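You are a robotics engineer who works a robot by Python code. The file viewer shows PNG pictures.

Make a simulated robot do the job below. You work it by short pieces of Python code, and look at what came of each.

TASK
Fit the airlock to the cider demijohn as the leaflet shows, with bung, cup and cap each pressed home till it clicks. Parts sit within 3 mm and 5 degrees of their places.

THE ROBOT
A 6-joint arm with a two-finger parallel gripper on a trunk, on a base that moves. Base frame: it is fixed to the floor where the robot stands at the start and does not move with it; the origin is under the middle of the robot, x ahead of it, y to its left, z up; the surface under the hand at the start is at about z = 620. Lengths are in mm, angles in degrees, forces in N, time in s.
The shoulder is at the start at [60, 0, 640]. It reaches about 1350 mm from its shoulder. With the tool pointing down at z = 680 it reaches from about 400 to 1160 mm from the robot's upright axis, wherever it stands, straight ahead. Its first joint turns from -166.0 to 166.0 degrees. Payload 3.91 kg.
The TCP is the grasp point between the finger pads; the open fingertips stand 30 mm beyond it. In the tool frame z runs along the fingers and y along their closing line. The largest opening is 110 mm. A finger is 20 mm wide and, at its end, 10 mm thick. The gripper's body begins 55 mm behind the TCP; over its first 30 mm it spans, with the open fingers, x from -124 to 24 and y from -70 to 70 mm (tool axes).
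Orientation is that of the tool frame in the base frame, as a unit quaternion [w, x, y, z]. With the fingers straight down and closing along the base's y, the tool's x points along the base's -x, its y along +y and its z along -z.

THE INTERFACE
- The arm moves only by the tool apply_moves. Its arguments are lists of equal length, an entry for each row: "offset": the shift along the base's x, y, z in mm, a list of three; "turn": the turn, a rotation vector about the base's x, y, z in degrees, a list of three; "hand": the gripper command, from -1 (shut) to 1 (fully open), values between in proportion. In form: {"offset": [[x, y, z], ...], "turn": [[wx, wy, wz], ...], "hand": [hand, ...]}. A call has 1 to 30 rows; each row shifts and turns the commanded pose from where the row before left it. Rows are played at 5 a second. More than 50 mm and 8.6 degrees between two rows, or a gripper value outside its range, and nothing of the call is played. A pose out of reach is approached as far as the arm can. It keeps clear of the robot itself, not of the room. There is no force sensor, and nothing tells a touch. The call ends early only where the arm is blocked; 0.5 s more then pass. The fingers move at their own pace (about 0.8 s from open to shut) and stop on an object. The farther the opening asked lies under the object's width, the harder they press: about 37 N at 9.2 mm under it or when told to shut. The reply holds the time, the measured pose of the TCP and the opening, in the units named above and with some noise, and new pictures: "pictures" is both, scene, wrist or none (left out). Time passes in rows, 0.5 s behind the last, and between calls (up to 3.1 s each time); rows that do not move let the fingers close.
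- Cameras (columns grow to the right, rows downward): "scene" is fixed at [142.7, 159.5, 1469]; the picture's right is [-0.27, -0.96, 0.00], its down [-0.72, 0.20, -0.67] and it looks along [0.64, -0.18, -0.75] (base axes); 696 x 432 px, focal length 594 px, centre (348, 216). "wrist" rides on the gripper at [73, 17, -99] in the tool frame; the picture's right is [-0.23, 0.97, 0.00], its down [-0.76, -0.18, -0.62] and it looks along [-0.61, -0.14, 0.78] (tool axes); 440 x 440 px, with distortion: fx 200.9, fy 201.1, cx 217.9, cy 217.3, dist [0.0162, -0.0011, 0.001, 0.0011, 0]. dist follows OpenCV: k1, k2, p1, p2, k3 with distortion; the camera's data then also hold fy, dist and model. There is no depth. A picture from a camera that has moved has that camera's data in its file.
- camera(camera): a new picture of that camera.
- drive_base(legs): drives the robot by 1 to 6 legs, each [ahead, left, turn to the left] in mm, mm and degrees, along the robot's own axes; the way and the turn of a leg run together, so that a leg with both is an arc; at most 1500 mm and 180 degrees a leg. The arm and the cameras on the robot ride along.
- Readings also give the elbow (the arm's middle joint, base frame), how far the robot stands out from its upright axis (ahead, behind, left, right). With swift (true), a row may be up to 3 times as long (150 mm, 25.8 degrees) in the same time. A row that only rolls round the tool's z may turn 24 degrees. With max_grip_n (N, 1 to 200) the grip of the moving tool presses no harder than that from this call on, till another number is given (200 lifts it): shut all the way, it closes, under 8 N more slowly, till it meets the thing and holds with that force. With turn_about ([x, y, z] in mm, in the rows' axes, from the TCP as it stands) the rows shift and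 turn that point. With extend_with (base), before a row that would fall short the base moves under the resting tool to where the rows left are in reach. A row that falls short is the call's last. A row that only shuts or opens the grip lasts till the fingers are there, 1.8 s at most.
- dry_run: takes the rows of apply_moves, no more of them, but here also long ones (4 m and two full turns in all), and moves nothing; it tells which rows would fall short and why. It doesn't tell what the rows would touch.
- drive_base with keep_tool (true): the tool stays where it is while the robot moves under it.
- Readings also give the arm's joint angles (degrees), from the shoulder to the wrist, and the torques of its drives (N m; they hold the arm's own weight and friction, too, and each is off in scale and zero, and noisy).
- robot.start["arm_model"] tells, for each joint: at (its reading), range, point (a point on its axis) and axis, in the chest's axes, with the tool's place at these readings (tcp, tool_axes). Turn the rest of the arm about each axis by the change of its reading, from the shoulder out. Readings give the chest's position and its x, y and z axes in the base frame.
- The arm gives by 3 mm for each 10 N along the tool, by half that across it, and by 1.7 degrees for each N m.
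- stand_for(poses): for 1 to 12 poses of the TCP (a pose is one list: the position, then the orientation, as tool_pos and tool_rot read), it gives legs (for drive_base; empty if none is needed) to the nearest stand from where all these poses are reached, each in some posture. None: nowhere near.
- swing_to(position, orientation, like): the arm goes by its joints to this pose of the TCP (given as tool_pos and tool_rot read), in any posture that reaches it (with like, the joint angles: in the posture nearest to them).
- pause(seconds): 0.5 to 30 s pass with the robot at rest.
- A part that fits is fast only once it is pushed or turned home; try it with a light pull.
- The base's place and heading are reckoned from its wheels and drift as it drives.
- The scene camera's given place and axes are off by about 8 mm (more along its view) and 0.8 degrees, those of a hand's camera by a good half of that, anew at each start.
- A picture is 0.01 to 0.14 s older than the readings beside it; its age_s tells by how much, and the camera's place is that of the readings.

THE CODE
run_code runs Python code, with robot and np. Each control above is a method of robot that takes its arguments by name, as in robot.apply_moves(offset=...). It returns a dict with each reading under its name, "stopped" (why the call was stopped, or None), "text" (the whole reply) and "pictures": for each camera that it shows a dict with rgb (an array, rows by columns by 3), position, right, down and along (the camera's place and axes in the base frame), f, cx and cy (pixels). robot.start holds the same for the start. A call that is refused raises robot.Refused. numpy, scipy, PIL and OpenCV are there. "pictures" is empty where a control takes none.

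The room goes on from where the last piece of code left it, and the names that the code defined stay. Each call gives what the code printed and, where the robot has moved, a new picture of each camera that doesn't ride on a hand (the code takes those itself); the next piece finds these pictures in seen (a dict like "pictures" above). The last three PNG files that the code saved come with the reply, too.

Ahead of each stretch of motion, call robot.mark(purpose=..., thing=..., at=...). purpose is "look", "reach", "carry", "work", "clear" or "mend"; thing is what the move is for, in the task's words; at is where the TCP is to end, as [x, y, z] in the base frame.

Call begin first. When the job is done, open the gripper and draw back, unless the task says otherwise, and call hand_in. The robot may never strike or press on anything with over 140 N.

Request:
begin()

```text
The code runs in /workdir/runs/start0.
time: 0.0
tool_pos: [590.9, -59.9, 977.6]
tool_rot: [-0.001, 0.0, 1.0, 0.0]
finger_gap: 109.8
joint angles: [6.5, -6.0, 0.0, 106.0, 0.0, 79.9, -6.5]
joint torques: [-1.14, -19.78, -0.34, -20.32, -0.24, 0.01, -0.14]
elbow: [43.4, 0.1, 1233.5]
robot x, y, heading: [0.6, 1.3, -0.2]
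stands out: [717.0, 305.0, 305.0, 305.0]
chest position: [61.4, -0.2, 638.3]
chest axes: [[1.0, 0.0, -0.0025], [0.0, 1.0, 0.0002], [0.0025, -0.0002, 1.0]]
at 0 s; pictures: scene
```

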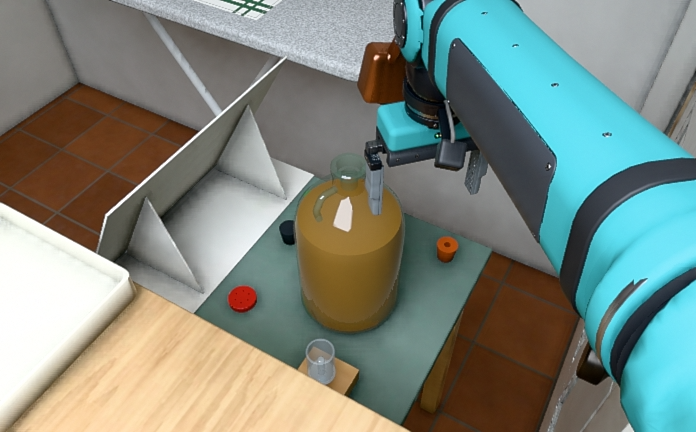

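```python
from PIL import Image
import cv2, json
s=robot.start
for k,v in s.items():
    if k not in('pictures',): print(k, v)
for k,v in s['pictures'].items():
    print(k,{a:b for a,b in v.items() if a!='rgb'})
r=robot.camera(camera='wrist')
print(r['text'])
w=r['pictures']['wrist']
print({a:b for a,b in w.items() if a!='rgb'})
Image.fromarray(w['rgb']).resize((1100,1100),Image.LANCZOS).save('w0.png')
sc=s['pictures']['scene']
Image.fromarray(sc['rgb']).resize((696*2,432*2),Image.LANCZOS).save('s0.png')
```

```text
stopped None
text time: 0.0
tool_pos: [590.9, -59.9, 977.6]
tool_rot: [-0.001, 0.0, 1.0, 0.0]
finger_gap: 109.8
joint angles: [6.5, -6.0, 0.0, 106.0, 0.0, 79.9, -6.5]
joint torques: [-1.14, -19.78, -0.34, -20.32, -0.24, 0.01, -0.14]
elbow: [43.4, 0.1, 1233.5]
robot x, y, heading: [0.6, 1.3, -0.2]
stands out: [717.0, 305.0, 305.0, 305.0]
chest position: [61.4, -0.2, 638.3]
chest axes: [[1.0, 0.0, -0.0025], [0.0, 1.0, 0.0002], [0.0025, -0.0002, 1.0]]
time 0.0
tool_pos [590.9, -59.9, 977.6]
tool_rot [-0.001, 0.0, 1.0, 0.0]
finger_gap 109.8
joint angles [6.5, -6.0, 0.0, 106.0, 0.0, 79.9, -6.5]
joint torques [-1.14, -19.78, -0.34, -20.32, -0.24, 0.01, -0.14]
elbow [43.4, 0.1, 1233.5]
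robot x, y, heading [0.6, 1.3, -0.2]
stands out [717.0, 305.0, 305.0, 305.0]
chest position [61.4, -0.2, 638.3]
chest axes [[1.0, 0.0, -0.0025], [0.0, 1.0, 0.0002], [0.0025, -0.0002, 1.0]]
arm_model {'at': [6.5, -5.97, 0.0, 106.01, 0.01, 79.86, -6.5], 'range': [[-164.0, 164.0], [-84.0, 118.0], [0.0, 0.0], [2.0, 147.0], [-164.0, 164.0], [-115.0, 115.0], [-172.0, 172.0]], 'point': [[-1.2, 0.1, -149.3], [-1.6, 0.1, 0.7], [-20.4, 2.2, 177.5], [-18.7, 2.0, 595.0], [160.6, -18.4, 610.5], [524.8, -59.9, 546.5], [525.1, -59.9, 476.5]], 'axis': [[0.0025, -0.0002, -1.0], [0.1132, 0.9936, 0.0001], [0.0, 0.0, 0.0], [0.1132, 0.9936, 0.0001], [0.9788, -0.1115, -0.1719], [0.1132, 0.9936, 0.0003], [0.0041, -0.0002, -1.0]], 'slides': [False, False, False, False, False, False, False], 'tcp': [525.7, -59.9, 341.5], 'tool_axes': [[-1.0, 0.0, -0.0041], [0.0, 1.0, -0.0002], [0.0041, -0.0002, -1.0]]}
scene {'position': array([ 142.7,  159.5, 1469. ]), 'right': array([-0.2745, -0.9616,  0.    ]), 'down': array([-0.7177,  0.2049, -0.6655]), 'along': array([ 0.64  , -0.1827, -0.7464]), 'f': 593.5, 'cx': 348.0, 'cy': 216.0, 'age_s': 0.132}
wrist {'position': array([ 517.2,  -43.2, 1075.4]), 'right': array([2.276e-01, 9.737e-01, 4.000e-04]), 'down': array([ 0.7616, -0.1783,  0.6231]), 'along': array([ 0.6068, -0.1416, -0.7822]), 'f': 200.9, 'cx': 217.9, 'cy': 217.3, 'fy': 201.1, 'dist': array([ 0.0162, -0.0011,  0.001 ,  0.0011,  0.    ]), 'model': 'radial', 'age_s': 0.129}
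taken
{'position': array([ 517.2,  -43.2, 1075.4]), 'right': array([2.276e-01, 9.737e-01, 4.000e-04]), 'down': array([ 0.7616, -0.1783,  0.6231]), 'along': array([ 0.6068, -0.1416, -0.7822]), 'f': 200.9, 'cx': 217.9, 'cy': 217.3, 'fy': 201.1, 'dist': array([ 0.0162, -0.0011,  0.001 ,  0.0011,  0.    ]), 'model': 'radial', 'age_s': 0.129}
at 0 s; pictures: w0.png, s0.png
```

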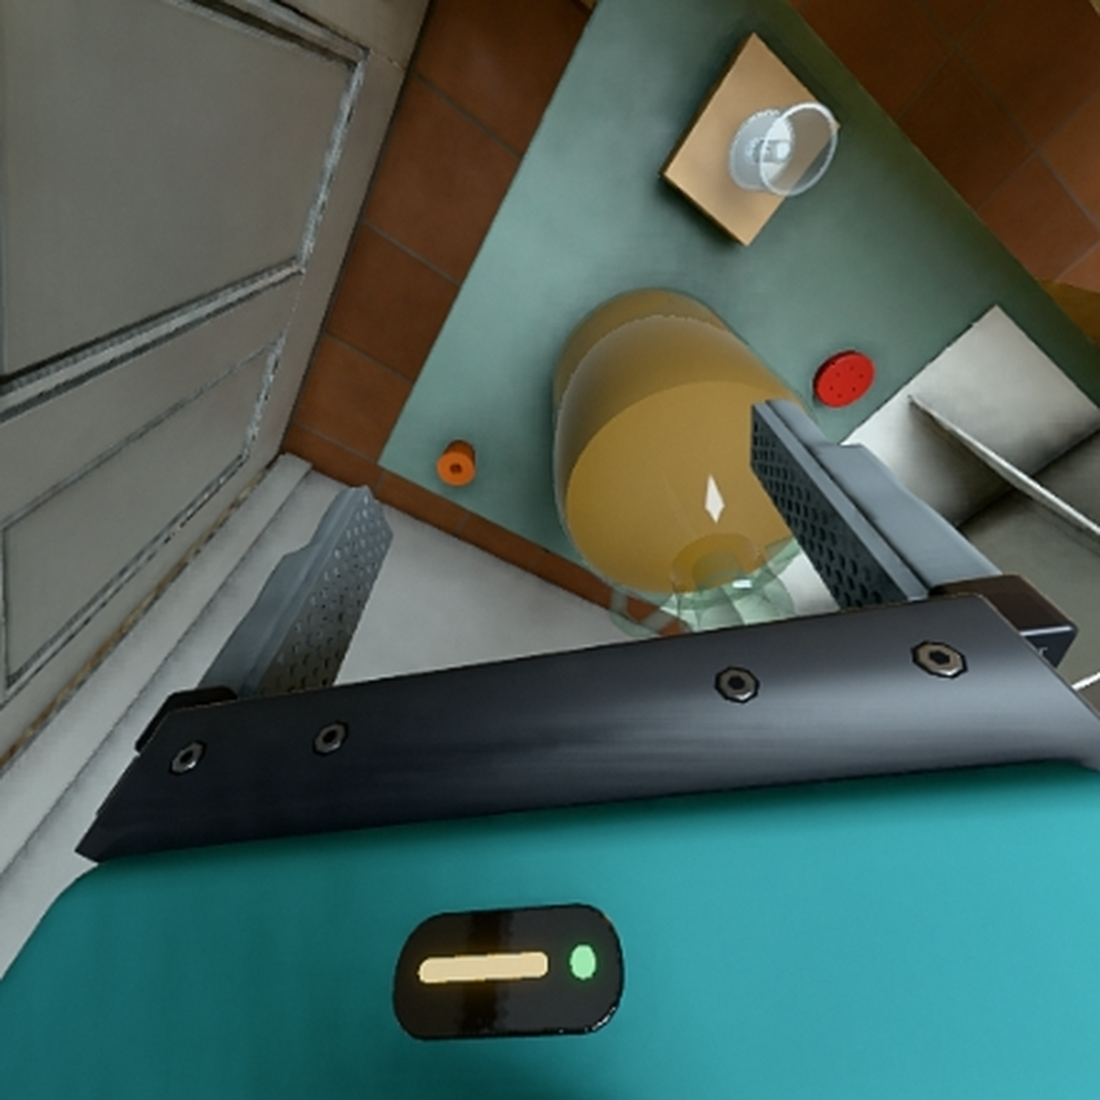

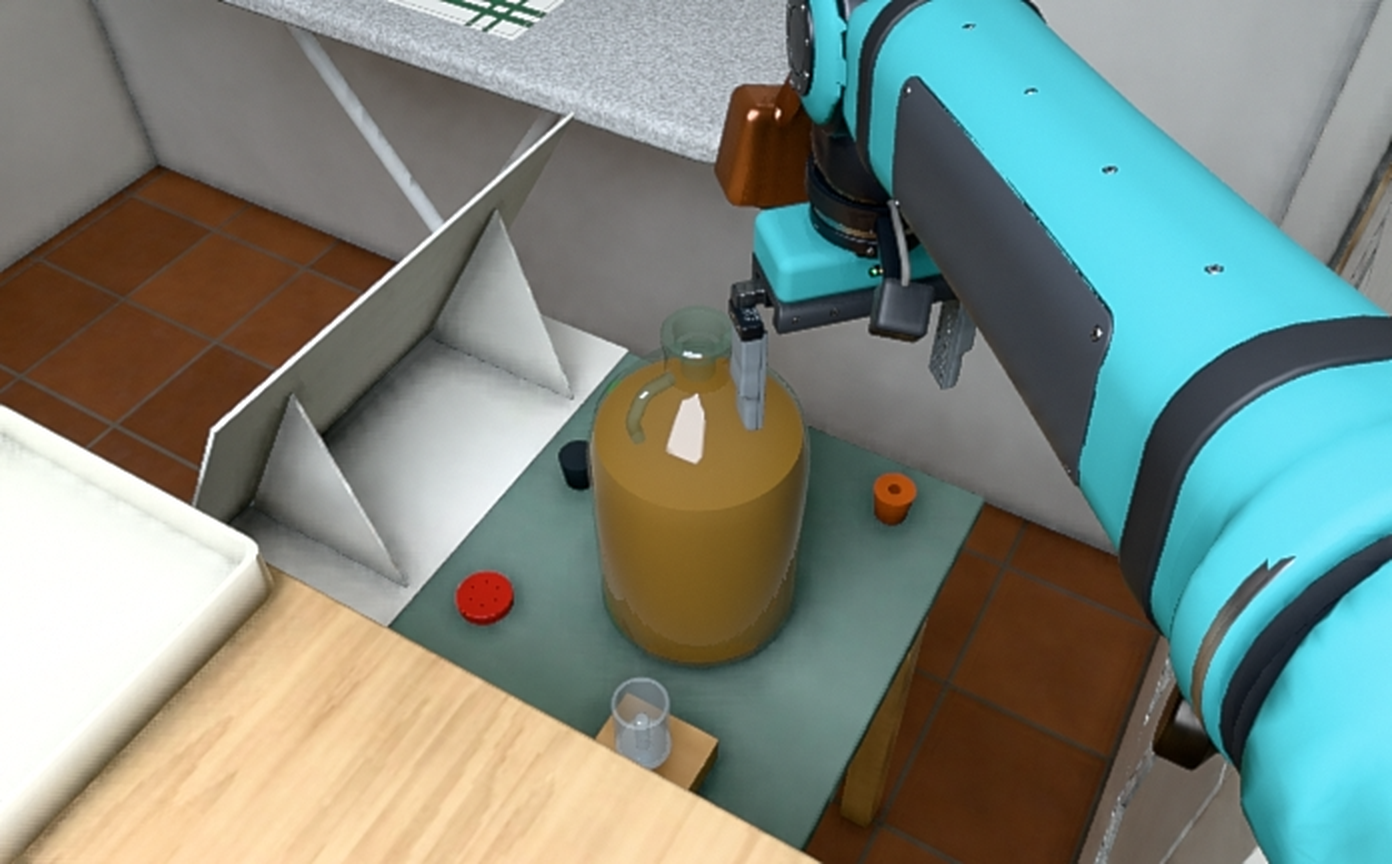

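```python
from scipy.spatial.transform import Rotation as Rot
def ray(c,u,v):
    if 'dist' in c and c.get('dist') is not None:
        K=np.array([[c['f'],0,c['cx']],[0,c['fy'],c['cy']],[0,0,1]])
        p=cv2.undistortPoints(np.array([[[u,v]]],float),K,np.array(c['dist']))[0,0]
    else: p=[(u-c['cx'])/c['f'],(v-c['cy'])/c['f']]
    d=np.array(c['right'])*p[0]+np.array(c['down'])*p[1]+np.array(c['along'])
    return np.array(c['position'],float),d/np.linalg.norm(d)
def onz(c,u,v,z):
    o,d=ray(c,u,v); return o+d*(z-o[2])/d[2]
def proj(c,P):
    P=np.atleast_2d(np.array(P,float))-np.array(c['position'])
    Q=np.stack([P@c['right'],P@c['down'],P@c['along']],1)
    K=np.array([[c['f'],0,c['cx']],[0,c.get('fy',c['f']),c['cy']],[0,0,1]])
    d=np.array(c['dist']) if 'dist' in c else np.zeros(5)
    return cv2.projectPoints(Q,np.zeros(3),np.zeros(3),K,d)[0][:,0]
def tri(obs):
    A=np.zeros((3,3));b=np.zeros(3)
    rs=[ray(*o) for o in obs]
    for o,d in rs:
        M=np.eye(3)-np.outer(d,d);A+=M;b+=M@o
    P=np.linalg.solve(A,b)
    return P,[round(float(np.linalg.norm(np.cross(P-o,d))),1) for o,d in rs]
def crop(c,box,k,name):
    im=Image.fromarray(c['rgb']).crop(box); im=im.resize((im.width*k,im.height*k),Image.BICUBIC); im.save(name)
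np.set_printoptions(precision=1,suppress=True)
S0=sc;W0=w
print('bung top',tri([(S0,447,244),(W0,456/2.5,468/2.5)]))
print('cap top',tri([(S0,242.5,297),(W0,846/2.5,379/2.5)]))
print('cup top',tri([(S0,320,351),(W0,798/2.5,149/2.5)]))
print('table corner',tri([(S0,492,249),(W0,379/2.5,465/2.5)]))
print('stand corner',tri([(S0,359,370),(W0,663/2.5,174/2.5)]))
print('gusset foot',tri([(S0,203,292),(W0,910/2.5,397/2.5)]))
for n,(u,v) in dict(black=(288,240),g1=(203,292),g2=(286,199),basec=(313,175),g1b=(127,252),g2b=(218,168),demi_front=(350,332)).items():
    print(n,onz(S0,u,v,620))
crop(S0,(60,30,360,330),4,'a.png')
crop(S0,(260,130,500,400),4,'b.png')
```

```text
bung top (array([ 735.9, -187.7,  648.3]), [5.0, 5.0])
cap top (array([735.5, 176.7, 634.4]), [3.3, 3.3])
cup top (array([550.4,  86.6, 727. ]), [3.4, 3.4])
table corner (array([ 758.1, -302. ,  564. ]), [5.3, 5.3])
stand corner (array([551.4,  29.5, 638.2]), [4.3, 4.3])
gusset foot (array([771. , 240.1, 625.3]), [3.5, 3.5])
black [843.9  74.7 620. ]
g1 [770.7 239.6 620. ]
g2 [947.2  56.6 620. ]
basec [998.2 -10.4 620. ]
g1b [896.6 362.2 620. ]
g2b [1072.1  173.4  620. ]
demi_front [625.9  18.2 620. ]
at 0 s; pictures: a.png, b.png
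```

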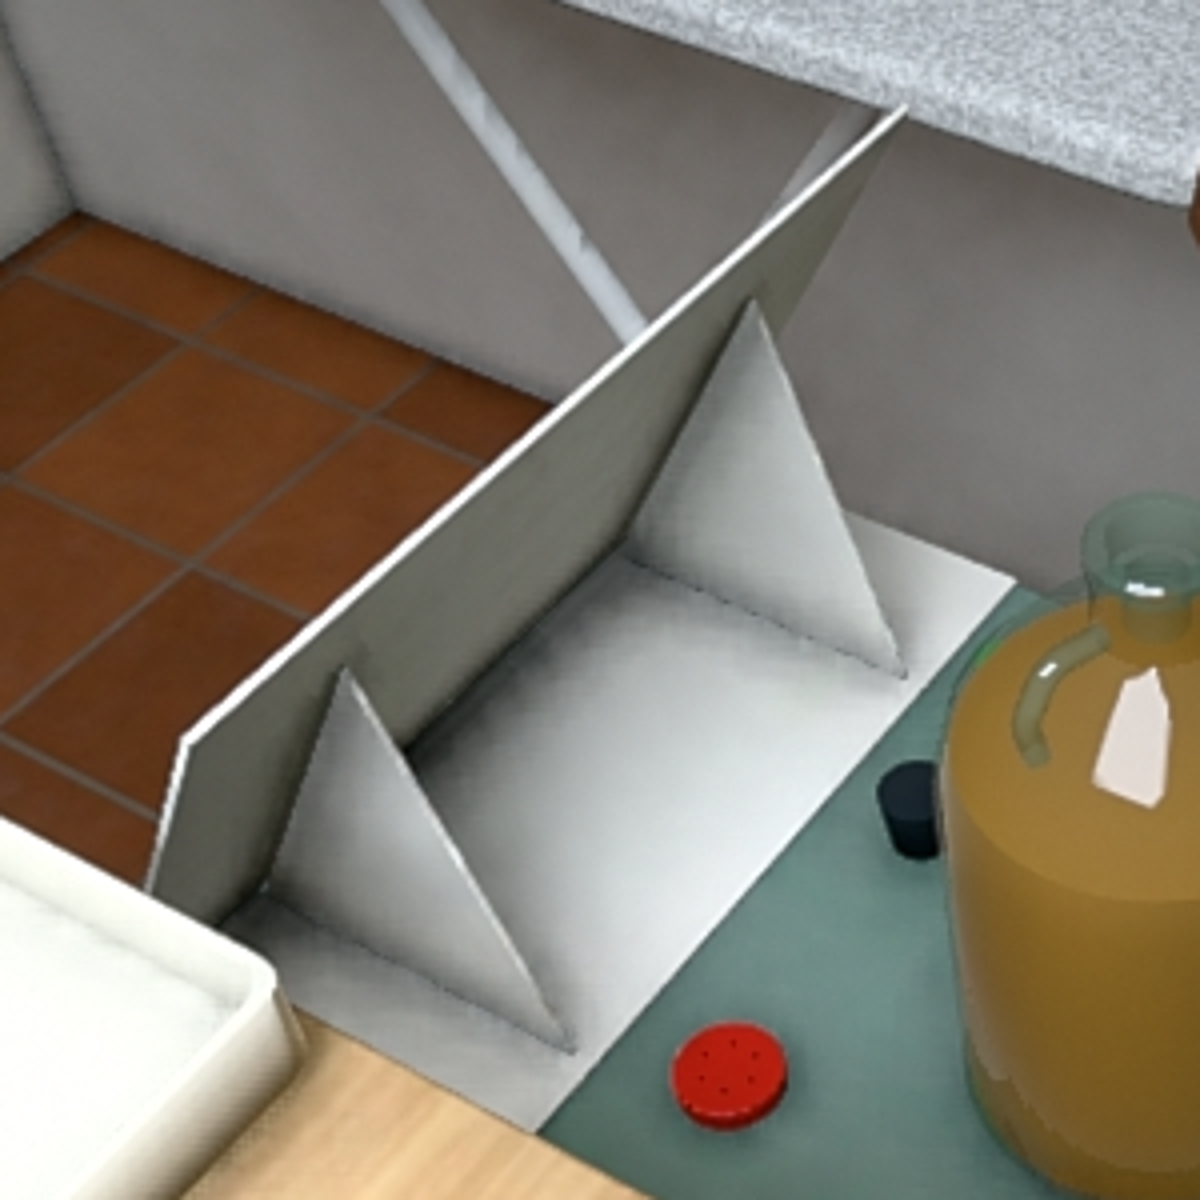

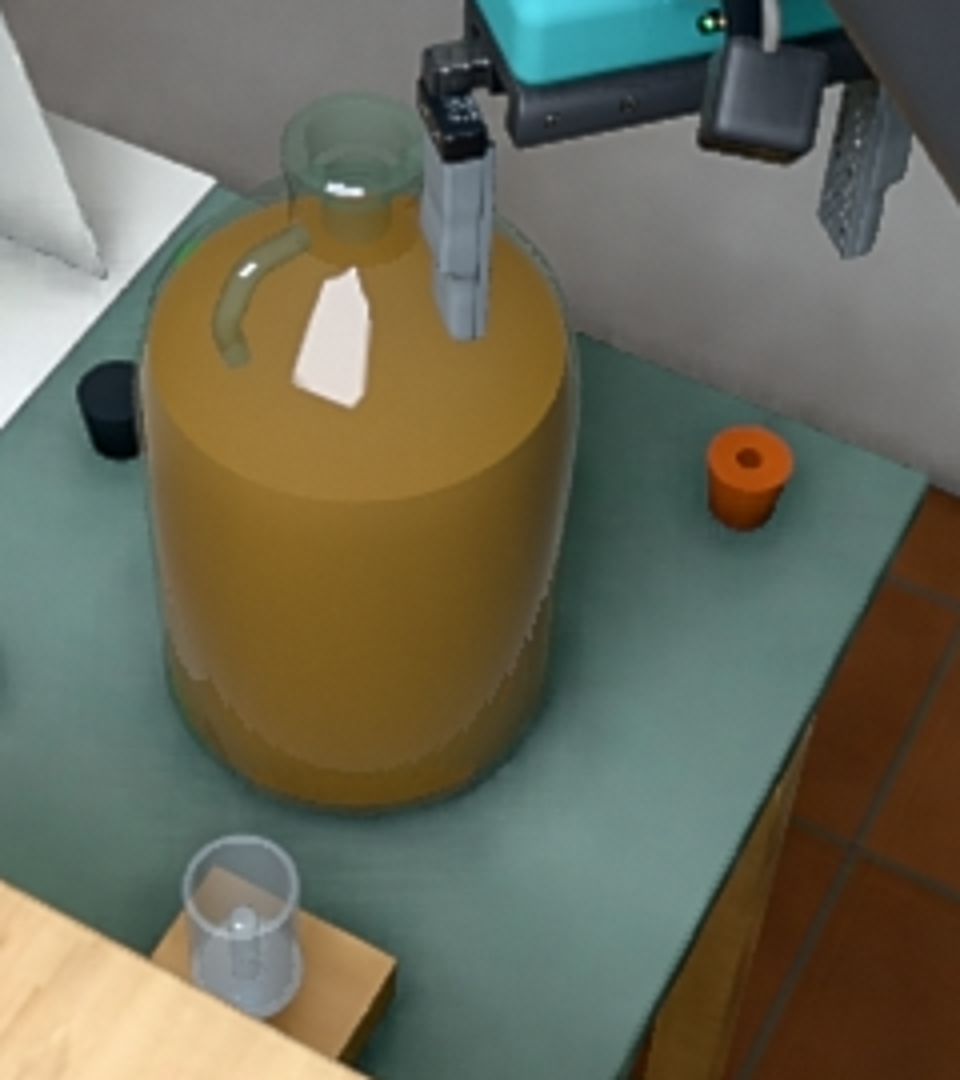

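```python
def onplane(c,u,v,p,n):
    o,d=ray(c,u,v); n=np.array(n,float); return o+d*((np.array(p)-o)@n)/(d@n)
g1=onz(S0,60+575/4,30+1052/4,622);g1b=onz(S0,60+265/4,30+887/4,622)
g2=onz(S0,60+905/4,30+678/4,622);g2b=onz(S0,60+622/4,30+552/4,622)
print(g1,g1b,g2,g2b)
a=(g1b-g1+g2b-g2);a/=np.linalg.norm(a);b=np.array([a[1],-a[0],0]);print(a*100,b*100)
t1=onplane(S0,60+345/4,30+668/4,g1,b);t2=onplane(S0,60+753/4,30+298/4,g2,b)
print('gusset tops',t1,t2)
up=(t1-g1b+t2-g2b);up/=np.linalg.norm(up);n=np.cross(up,b);print('up',up*100,'n',n*100)
for u,v in [(185,738),(905,105),(148,888)]:
    print(onplane(S0,60+u/4,30+v/4,g1b,n))
print('floor corner',onz(S0,79,83,0),'wall',onz(S0,198,131,0),onz(S0,0,135,0),onz(S0,555,276,0),onz(S0,495,253,0))
for z in (800,850,900,950): print(z,'iron',onz(S0,110,0,z),onz(S0,357,75,z),'wood',onz(S0,135,282,z),onz(S0,410,432,z))
print('table in wrist',[onz(W0,u/2.5,v/2.5,620) for u,v in [(379,465),(600,0),(790,0),(1100,380),(997,305),(850,440)]])
print('brown',[onz(W0,u/2.5,v/2.5,0) for u,v in [(1045,285),(1100,290),(1100,370)]])
crop(W0,(280,0,440,260),5,'a.png')
```

```text
[766.8 238.4 622. ] [895.8 363.  622. ] [943.9  56.7 622. ] [1071.3  178.3  622. ]
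[72.1 69.2  0. ] [ 69.2 -72.1   0. ]
gusset tops [811.3 281.2 827.9] [987.1  98.2 829.9]
up [-35.5 -34.1  87.1] n [62.8 60.3 49.2]
[722.6 319.9 896. ]
[1004.    21.8  902. ]
[771.  368.  775.2]
floor corner [2418.4  669.2    0. ] wall [1975.1  229.4    0. ] [2157.   950.9    0. ] [ 994.3 -738.4   -0. ] [1125.8 -601.4    0. ]
800 iron [1484.5  329.8  800. ] [1059.7 -120.2  800. ] wood [679.8 310.5 800. ] [379.6  18.4 800. ]
850 iron [1384.2  317.1  850. ] [991.1 -99.3 850. ] wood [639.7 299.2 850. ] [361.9  28.9 850. ]
900 iron [1284.   304.3  900. ] [922.6 -78.4 900. ] wood [599.5 287.9 900. ] [344.2  39.4 900. ]
950 iron [1183.7  291.6  950. ] [854.1 -57.5 950. ] wood [559.4 276.7 950. ] [326.5  50.  950. ]
table in wrist [array([ 731.2, -268.5,  620. ]), array([460.4,   4.9, 620. ]), array([487.8, 118.6, 620. ]), array([800.3, 406.6, 620. ]), array([709.2, 297.8, 620. ]), array([811.9, 198.2, 620. ])]
brown [array([952.8, 838.3,   0. ]), array([987.2, 941.9,   0. ]), array([1161.5, 1009.6,    0. ])]
at 0 s; pictures: a.png
```

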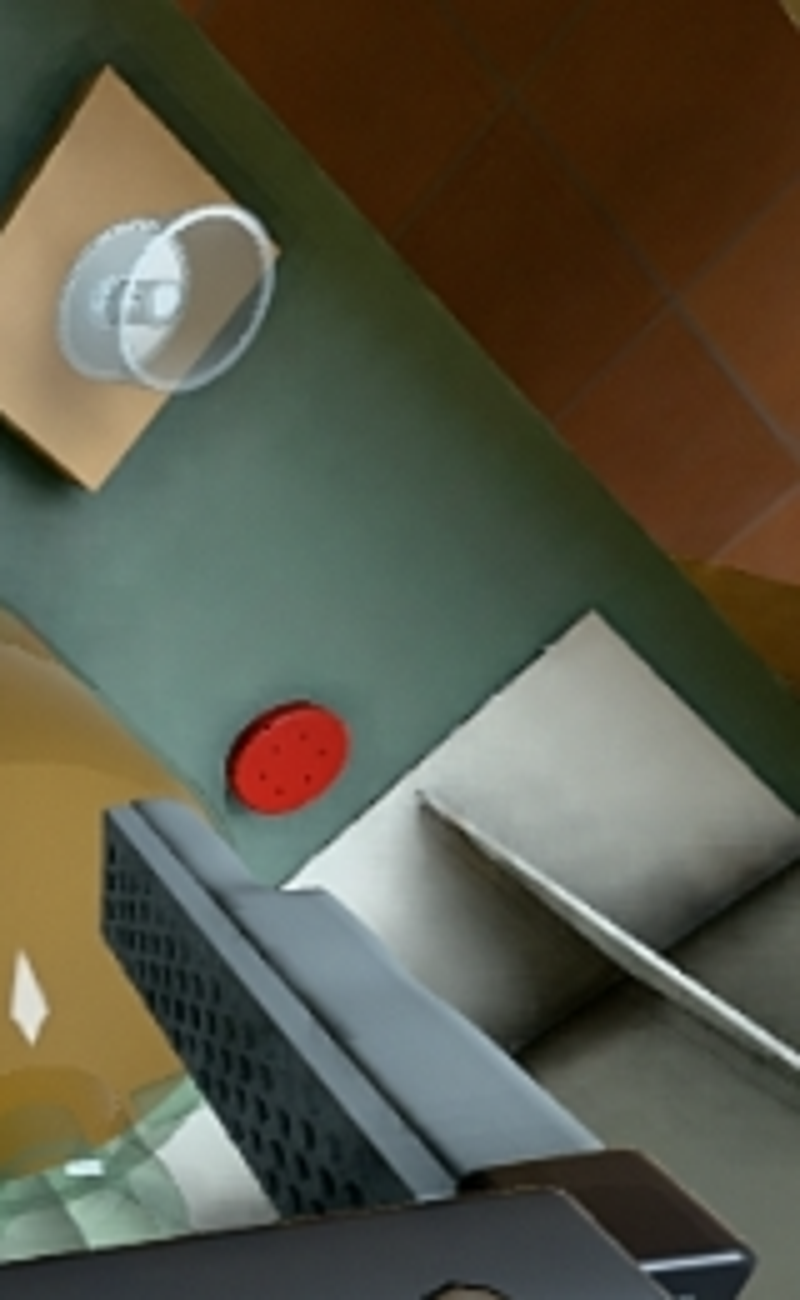

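```python
crop(W0,(410,0,440,30),25,'a.png')
o1,d1=ray(S0,135,282);o2,d2=ray(S0,410,432);nn=np.cross(d1,d2)
for u,v in [(435.5,0),(439.5,7)]: print(onplane(W0,u,v,o1,nn))
am=robot.start['arm_model'];CH=np.array(robot.start['chest position']);CA=np.array(robot.start['chest axes'])
def fk(q):
    R=np.eye(3);t=np.zeros(3);pts=[]
    for i in range(7):
        p=np.array(am['point'][i]);ax=np.array(am['axis'][i])
        pts.append(R@p+t)
        if np.linalg.norm(ax)<0.5: continue
        Ri=Rot.from_rotvec(ax/np.linalg.norm(ax)*np.radians(q[i]-am['at'][i])).as_matrix()
        t=R@(p-Ri@p)+t;R=R@Ri
    tcp=R@np.array(am['tcp'])+t
    return CA.T@tcp+CH, CA.T@R@np.array(am['tool_axes']).T,[CA.T@p+CH for p in pts]
print(fk(robot.start['joint angles']))
print(robot.dry_run(offset=[[390,340,0]],turn=[[0,0,-136]],hand=[1])['text'])
crop(S0,(480,200,696,432),4,'b.png')
```

```text
[525.9 161.  800.5]
[531.8 166.7 800.3]
(array([587.7, -60.2, 978.8]), array([[-1., -0.,  0.],
       [-0.,  1., -0.],
       [-0., -0., -1.]]), [array([ 59.8,  -0.1, 489. ]), array([ 59.8,  -0.1, 639. ]), array([ 41.4,   2. , 815.8]), array([  43.9,    1.7, 1233.3]), array([ 223.2,  -18.7, 1248.5]), array([ 587.3,  -60.2, 1183.8]), array([ 587.4,  -60.2, 1113.8])])
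every row is in reach
at 0 s; pictures: scene, a.png, b.png
```

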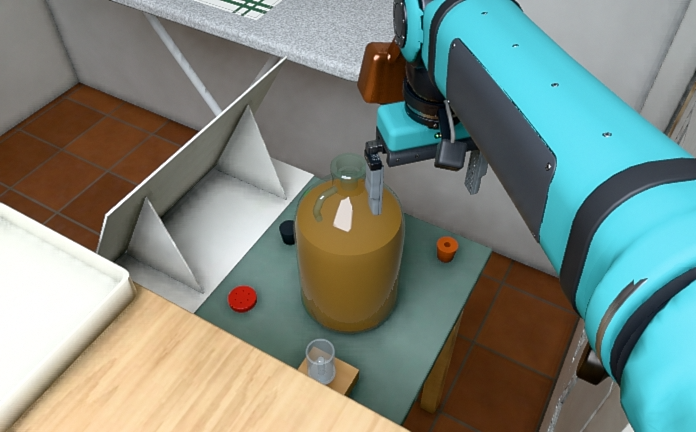

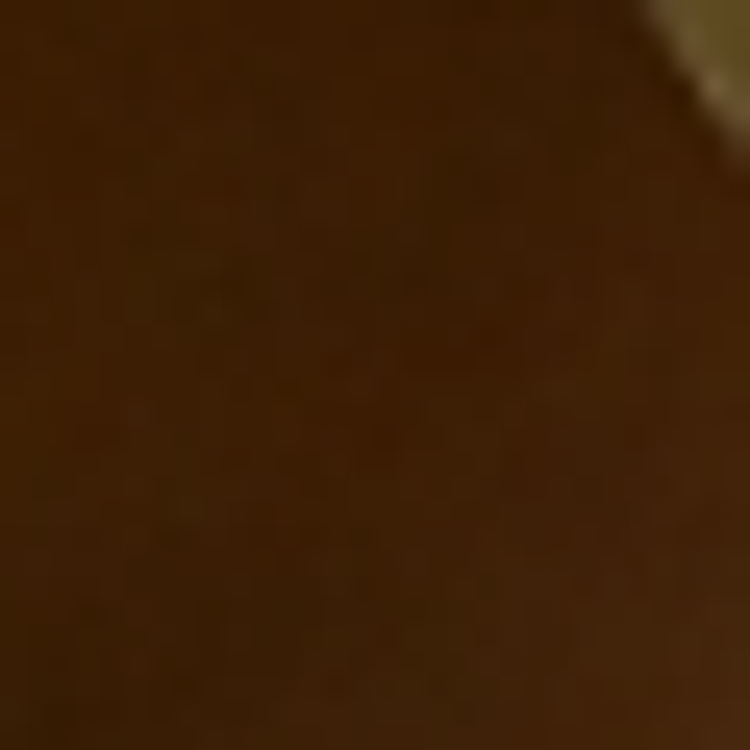

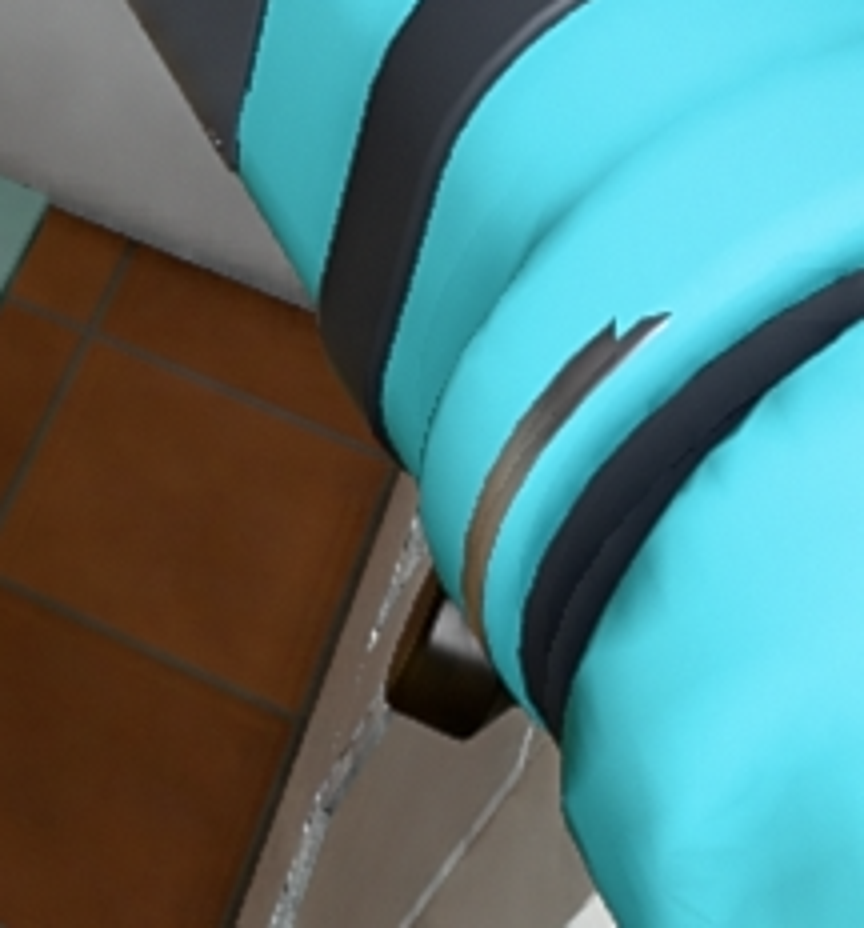

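```python
from scipy.optimize import least_squares
ES=np.array([0.721,0.692,0]);ES/=np.linalg.norm(ES);ET=np.array([-ES[1],ES[0],0]);EZ=np.array([0,0,1.])
def st(P): P=np.array(P,float);return np.array([P@ES,P@ET,P[2]])
def ts(s,t,z): return ES*s+ET*t+EZ*z
def q2R(q): return Rot.from_quat([q[1],q[2],q[3],q[0]]).as_matrix()
def Rdown(az,tilt=0,taz=0):
    # tool x at azimuth az; fingers leaned by tilt toward azimuth taz
    a=np.radians(az);x=np.array([np.cos(a),np.sin(a),0]);z=-EZ;R=np.stack([x,np.cross(z,x),z],1)
    t=np.radians(taz);ax=np.cross(z,[np.cos(t),np.sin(t),0])
    return Rot.from_rotvec(ax*np.radians(tilt)).as_matrix()@R
R0=q2R(robot.start['tool_rot']);P0=np.array(robot.start['tool_pos'])
CT={k:R0.T@np.array(W0[k]) for k in('right','down','along')};CP=R0.T@(W0['position']-P0)
print(CP,{k:v*100 for k,v in CT.items()})
def wcam(P,R):
    c=dict(W0);c['position']=np.array(P)+R@CP
    for k in CT:c[k]=R@CT[k]
    return c
def ik(P,R,q0=None):
    q0=np.array(robot.start['joint angles'] if q0 is None else q0,float);idx=[0,1,3,4,5,6]
    def f(x):
        q=q0.copy();q[idx]=x;p,r,_=fk(q)
        return np.r_[p-P,Rot.from_matrix(r@R.T).as_rotvec()*300]
    o=least_squares(f,q0[idx]);q=q0.copy();q[idx]=o.x;return q,np.linalg.norm(o.fun)
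mask=np.zeros((440,440),np.uint8)
for poly in ([(0,980),(75,850),(140,730),(165,695),(200,685),(280,555),(345,488),(372,488),(392,530),(335,688),(840,607),(752,460),(752,403),(800,400),(865,450),(990,578),(1075,620),(1060,665),(1100,720),(1100,1100),(0,1100)],):
    cv2.fillPoly(mask,[np.int32(np.array(poly)/2.5)],1)
def vis(c,P):
    P=np.atleast_2d(P);uv=proj(c,P);fr=(P-c['position'])@c['along']>0
    return np.array([f and 0<=u<439 and 0<=v<439 and not mask[int(v),int(u)] for (u,v),f in zip(uv,fr)]),uv
BT=np.array([863,171,900.]);BB=np.array([983,270,622.])
grid=np.array([BB+(BT-BB)*j+ET*i*205 for j in np.linspace(0.03,0.97,10) for i in np.linspace(-.97,.97,14)])
print(st(BT),st(BB))
def upper_clear(q,smin=200,ztop=835):
    _,_,p=fk(q);best=1e9
    for a,b in((p[1],p[2]),(p[2],p[3]),(p[3],p[4]),(p[4],p[5])):
        for k in np.linspace(0,1,20):
            s_,t_,z_=st(a+(b-a)*k);d=np.linalg.norm([max(smin-s_,0),max(-250-t_,0),max(z_-ztop,0)]);best=min(best,d)
    return best
for P,R in [((900,200,960),Rdown(57,10,224)),((900,150,960),Rdown(57,10,224)),((930,150,950),Rdown(45,10,210)),((960,100,950),Rdown(20,10,190)),((900,250,950),Rdown(57,10,224)),((920,220,940),Rdown(57,5,224))]:
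    P=np.array(P,float);q,e=ik(P,R,[-10,30,0,70,0,80,130]);c=wcam(P,R);v,uv=vis(c,grid)
    print(P,q,round(e),'cam',st(c['position']),'vis',v.mean().round(2),'clear',round(upper_clear(q)),round(upper_clear(q,280)))
cg=np.array([ts(s_,t_,830) for s_ in (150,200,250,300) for t_ in(-240,-150,-50)])
for P,R in [((660,20,1070),Rdown(57,10,224)),((640,0,1050),Rdown(57,10,224)),((640,0,1050),Rdown(80,5,224)),((680,30,1050),Rdown(57,15,224))]:
    v,uv=vis(wcam(P,R),cg);print(P,v.astype(int),uv.round().tolist())
```

```text
[ 73.9  16.7 -97.7] {'right': array([-22.8,  97.4,  -0.1]), 'down': array([-76. , -17.8, -62.5]), 'along': array([-60.8, -14.2,  78.1])}
[ 741.  -474.2  900. ] [ 896.2 -485.9  622. ]
[900. 200. 960.] [-14.6  31.2   0.   59.4  -4.9  98.  137.2] 0 cam [ 879.4 -478.3 1043. ] vis 0.78 clear 39 105
[900. 150. 960.] [-11.4  29.8   0.   61.7  -5.4  96.9 134.2] 0 cam [ 844.8 -514.4 1043. ] vis 0.54 clear 48 116
[930. 150. 950.] [-10.6  34.    0.   56.   -3.4  99.5 145.3] 0 cam [ 864.4 -554.7 1033. ] vis 0.77 clear 32 98
[960. 100. 950.] [ -6.5  37.4   0.   50.1  -0.6 102.5 166.4] 0 cam [ 835.8 -646.5 1033. ] vis 0.84 clear 24 87
[900. 250. 950.] [-17.6  32.9   0.   57.7  -4.5  98.3 140.3] 0 cam [ 914.  -442.2 1033. ] vis 0.95 clear 30 94
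[920. 220. 940.] [-14.9  32.2   0.   59.7  -2.4  92.5 137.9] 0 cam [ 900.1 -477.7 1030.7] vis 0.94 clear 35 100
(660, 20, 1070) [0 0 1 0 1 1 0 1 1 1 1 1] [[142.0, 233.0], [108.0, 233.0], [70.0, 234.0], [136.0, 221.0], [100.0, 221.0], [59.0, 221.0], [130.0, 207.0], [90.0, 207.0], [46.0, 207.0], [122.0, 191.0], [79.0, 191.0], [30.0, 191.0]]
(640, 0, 1050) [0 1 1 0 1 1 1 1 1 1 1 1] [[137.0, 233.0], [100.0, 233.0], [60.0, 233.0], [130.0, 220.0], [91.0, 220.0], [47.0, 220.0], [122.0, 205.0], [79.0, 205.0], [31.0, 205.0], [113.0, 186.0], [66.0, 186.0], [13.0, 186.0]]
(640, 0, 1050) [1 1 0 1 1 0 1 1 0 1 1 0] [[78.0, 214.0], [29.0, 200.0], [-33.0, 183.0], [76.0, 197.0], [23.0, 181.0], [-45.0, 160.0], [75.0, 177.0], [16.0, 158.0], [-60.0, 133.0], [73.0, 153.0], [8.0, 130.0], [-78.0, 100.0]]
(680, 30, 1050) [0 0 1 0 1 1 0 1 1 1 1 1] [[141.0, 230.0], [107.0, 230.0], [70.0, 231.0], [134.0, 220.0], [98.0, 220.0], [58.0, 220.0], [127.0, 207.0], [88.0, 207.0], [44.0, 207.0], [119.0, 192.0], [75.0, 192.0], [27.0, 192.0]]
at 0 s; pictures: none, as the robot has not moved
```

```python
from scipy.spatial.transform import Slerp
CMD={'P':P0.copy(),'R':Rdown(180),'h':1.0}
LOG=[]
def plan(wps,step=40,ang=8.0,ease=True):
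    # wps: list of (P,R,hand); smooth rows through them
    P,R,h=CMD['P'],CMD['R'],CMD['h'];off=[];tur=[];hs=[];poses=[]
    for wp in wps:
        P1=np.array(wp[0],float);R1=R if wp[1] is None else wp[1];h1=h if wp[2] is None else wp[2]
        stp=wp[3] if len(wp)>3 else step
        rv=Rot.from_matrix(R1@R.T).as_rotvec(degrees=True)
        n=max(1,int(np.ceil(max(np.linalg.norm(P1-P)/stp,np.linalg.norm(rv)/ang)-1e-6)))
        for i in range(n):
            off.append(((P1-P)/n).tolist());tur.append((rv/n).tolist());hs.append(float(h+(h1-h)*(i+1)/n))
            poses.append((P+(P1-P)*(i+1)/n,Rot.from_rotvec(rv*(i+1)/n,degrees=True).as_matrix()@R,hs[-1]))
        P,R,h=P1,R1,h1
    return off,tur,hs,poses
def go(wps,step=40,ang=8.0,pictures='wrist',dry=False,**kw):
    off,tur,hs,poses=plan(wps,step,ang)
    if dry:
        print(len(off),'rows',robot.dry_run(offset=off[:30],turn=tur[:30],hand=hs[:30])['text']);return poses
    assert len(off)<=30,len(off)
    if pictures: kw['pictures']=pictures
    r=robot.apply_moves(offset=off,turn=tur,hand=hs,**kw)
    CMD['P'],CMD['R'],CMD['h']=poses[-1];LOG.append(r)
    report(r);return r
def report(r):
    P=np.array(r['tool_pos']);R=q2R(r['tool_rot'])
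    print('stopped',r['stopped'],'t',r['time'],'pos',P,'err',P-CMD['P'],'rot err',Rot.from_matrix(R@CMD['R'].T).as_rotvec(degrees=True),'gap',r['finger_gap'])
    print(' q',r['joint angles'],'tq',r['joint torques'])
def shot(name=None,k=2.5,cam='wrist'):
    r=robot.camera(camera=cam);c=r['pictures'][cam]
    if name: Image.fromarray(c['rgb']).resize((int(c['rgb'].shape[1]*k),int(c['rgb'].shape[0]*k)),Image.LANCZOS).save(name)
    return c
wp=[((660,20,1070),Rdown(57,10,224),1)]
go(wp,dry=True)
robot.mark(purpose='look',thing='leaflet',at=[660,20,1070])
r=go(wp,pictures=None)
W1=shot('w.png');print({a:b for a,b in W1.items() if a!='rgb'})
```

```text
16 rows every row is in reach
stopped None t 4.5 pos [ 657.4   20.1 1071.7] err [-2.6  0.1  1.7] rot err [0.1 0.2 0.1] gap 109.8
 q [-4.2, 2.7, 0.0, 87.3, -6.4, 97.7, 126.6] tq [-0.4, -28.36, -0.33, -20.47, -0.5, 0.41, -0.15]
{'position': array([ 723.7,   83.7, 1155.8]), 'right': array([ 0.7, -0.7, -0. ]), 'down': array([-0.5, -0.5,  0.8]), 'along': array([-0.5, -0.5, -0.7]), 'f': 200.9, 'cx': 217.9, 'cy': 217.3, 'fy': 201.1, 'dist': array([ 0., -0.,  0.,  0.,  0.]), 'model': 'radial', 'age_s': 0.13}
at 5 s; pictures: scene, w.png
```

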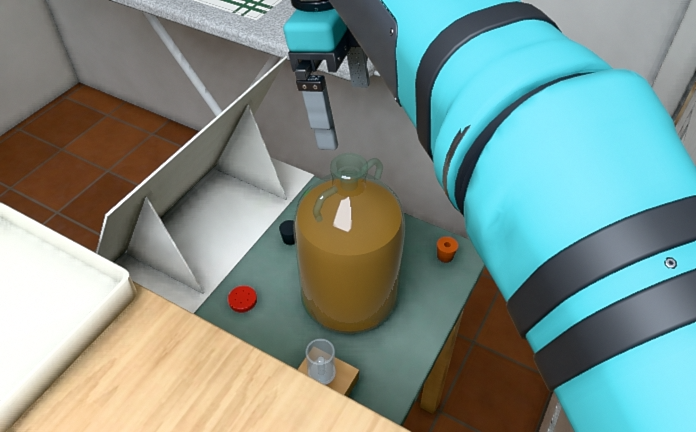

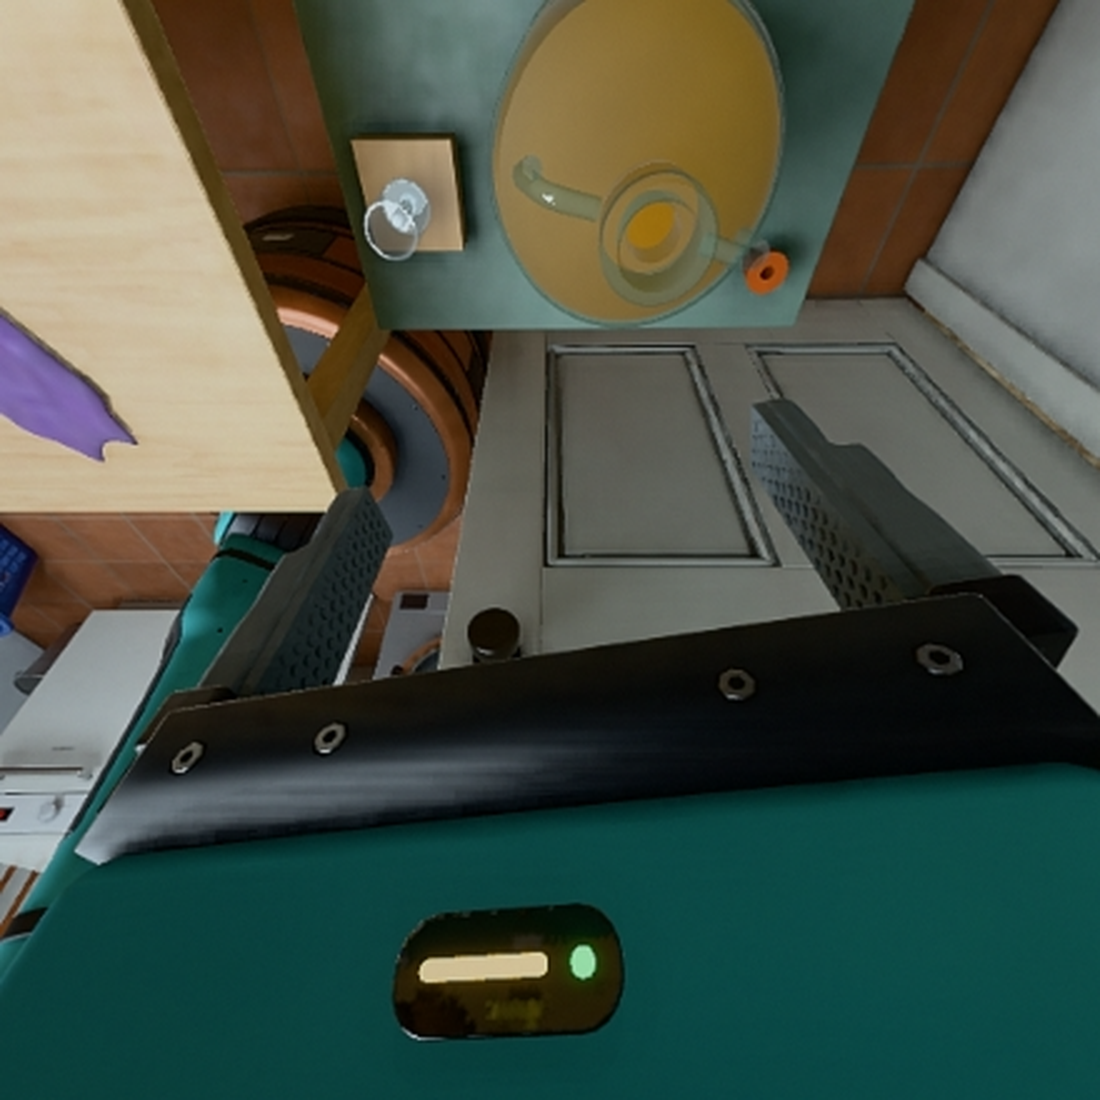

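```python
S1=seen['scene']
print({a:b for a,b in S1.items() if a!='rgb'})
k=2.5
def e(u,v,k=2.5): return ((u+.5)/k-.5,(v+.5)/k-.5)
for u,v in [(135,0),(240,260),(335,490)]: print('counter top edge',st(onplane(W1,*e(u,v),o1,nn)))
for z in (820,840): print(z,'end',[st(onz(W1,*e(u,v),z)) for u,v in[(0,513),(320,511)]])
print('table',[st(onz(W1,*e(u,v),620)) for u,v in[(380,328),(795,325),(293,0),(912,0)]])
for n,obs in dict(bung=[(S0,447,244),(W0,*e(456,468)),(W1,*e(767,272))],cup=[(S0,320,351),(W0,*e(798,149)),(W1,*e(391,229))],neck=[(S1,348.5,165.5),(W1,*e(654,248))],stand=[(S0,359,370),(W0,*e(663,174)),(W1,*e(463,251))]).items():
    P,res=tri(obs);print(n,P,st(P),res)
    if len(obs)==3: P,res=tri(obs[1:]);print('   wrist only',P,res)
crop(W1,(120,0,340,140),5,'a.png')
crop(S1,(260,130,500,400),4,'b.png')
```

```text
{'position': array([ 142.7,  159.5, 1469. ]), 'right': array([-0.3, -1. ,  0. ]), 'down': array([-0.7,  0.2, -0.7]), 'along': array([ 0.6, -0.2, -0.7]), 'f': 593.5, 'cx': 348.0, 'cy': 216.0, 'age_s': 0.133}
counter top edge [ 567.5 -246.   804.2]
counter top edge [ 457.  -245.3  807.8]
counter top edge [ 262.8 -245.3  811.2]
820 end [array([240.3,  70.9, 820. ]), array([ 244.1, -227.9,  820. ])]
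840 end [array([260.6,  40.4, 840. ]), array([ 264.1, -240.5,  840. ])]
table [array([ 324.1, -260.1,  620. ]), array([ 327.8, -707.4,  620. ]), array([ 562.1, -257.2,  620. ]), array([ 561.4, -700.9,  620. ])]
bung [ 730.2 -186.2  658.6] [ 397.9 -639.9  658.6] [3.7, 6.1, 4.1]
   wrist only [ 729.4 -181.2  668. ] [4.2, 4.2]
cup [549.7  83.6 729.3] [ 454.4 -320.3  729.3] [3.2, 4.6, 4.7]
   wrist only [552.6  81.2 740.6] [2.8, 2.8]
neck [699.   -1.1 921.9] [ 503.6 -484.9  921.9] [1.2, 1.2]
stand [548.3  26.4 647.8] [ 413.9 -360.6  647.8] [4.3, 6.2, 5.3]
   wrist only [552.5  25.4 667.2] [2.3, 2.3]
at 5 s; pictures: a.png, b.png
```

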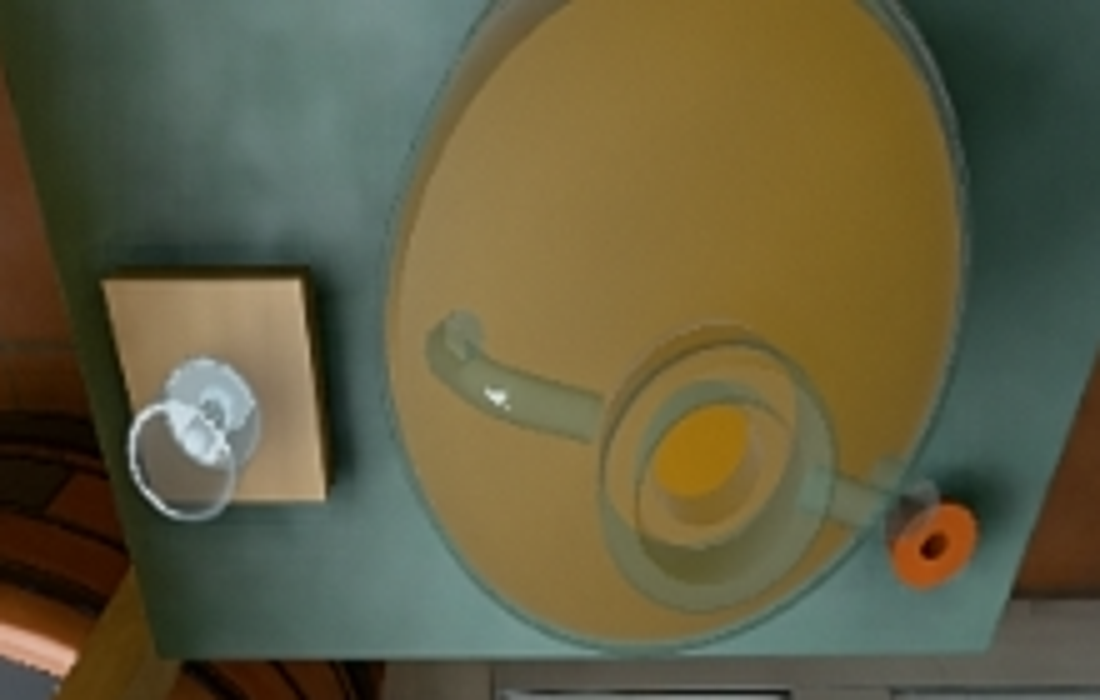

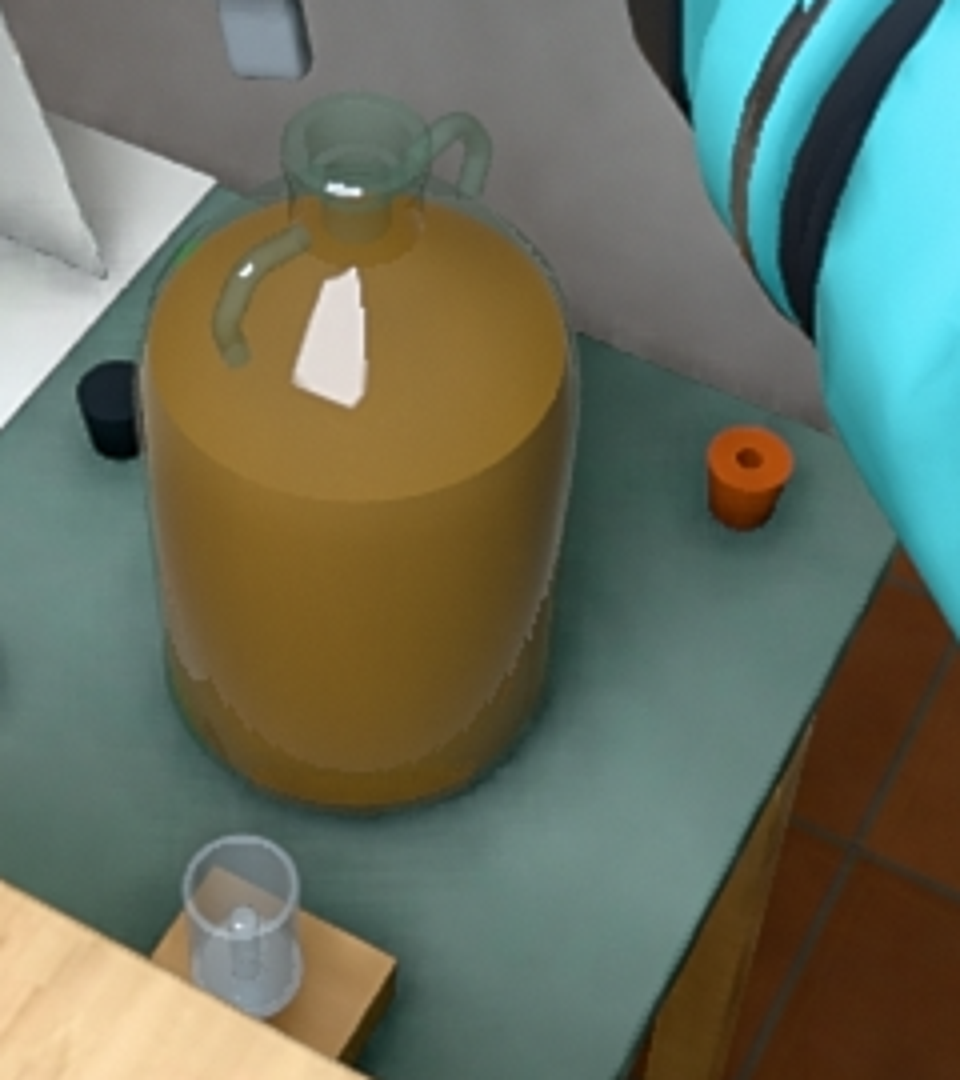

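```python
q1=r['joint angles'];_,_,pp=fk(q1)
for u,v in [(217,540),(200,580),(180,620),(160,670),(120,750),(80,810)]:
    o,d=ray(W1,*e(u,v));best=(1e9,)
    for a,b in((pp[1],pp[2]),(pp[2],pp[3])):
        for kk in np.linspace(0,1,40):
            P=a+(b-a)*kk;dd=np.linalg.norm(np.cross(P-o,d))
            if dd<best[0]:best=(dd,P)
    print(u,v,round(best[0]),best[1])
def gcrop(c,box,k,name,stepg=10):
    from PIL import ImageDraw
    im=Image.fromarray(c['rgb']).crop(box); im=im.resize((im.width*k,im.height*k),Image.BICUBIC);d=ImageDraw.Draw(im)
    for u in range((box[0]+stepg-1)//stepg*stepg,box[2],stepg):
        x=(u-box[0]+.5)*k;d.line([x,0,x,8],fill=(255,255,0));d.text((x+2,8),str(u),fill=(255,255,0))
    for v in range((box[1]+stepg-1)//stepg*stepg,box[3],stepg):
        y=(v-box[1]+.5)*k;d.line([0,y,8,y],fill=(255,255,0));d.text((10,y-5),str(v),fill=(255,255,0))
    im.save(name)
crop(W1,(0,120,200,320),5,'a.png')
crop(W0,(140,0,440,210),4,'b.png')
```

```text
217 540 52 [ 63.2   0.1 711.9]
200 580 46 [ 66.3   0.3 775.6]
180 620 43 [ 71.5   0.7 837.8]
160 670 36 [ 81.6   1.5 901.2]
120 750 33 [ 95.    2.5 985.8]
80 810 37 [ 103.4    3.1 1038.6]
at 5 s; pictures: a.png, b.png
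```

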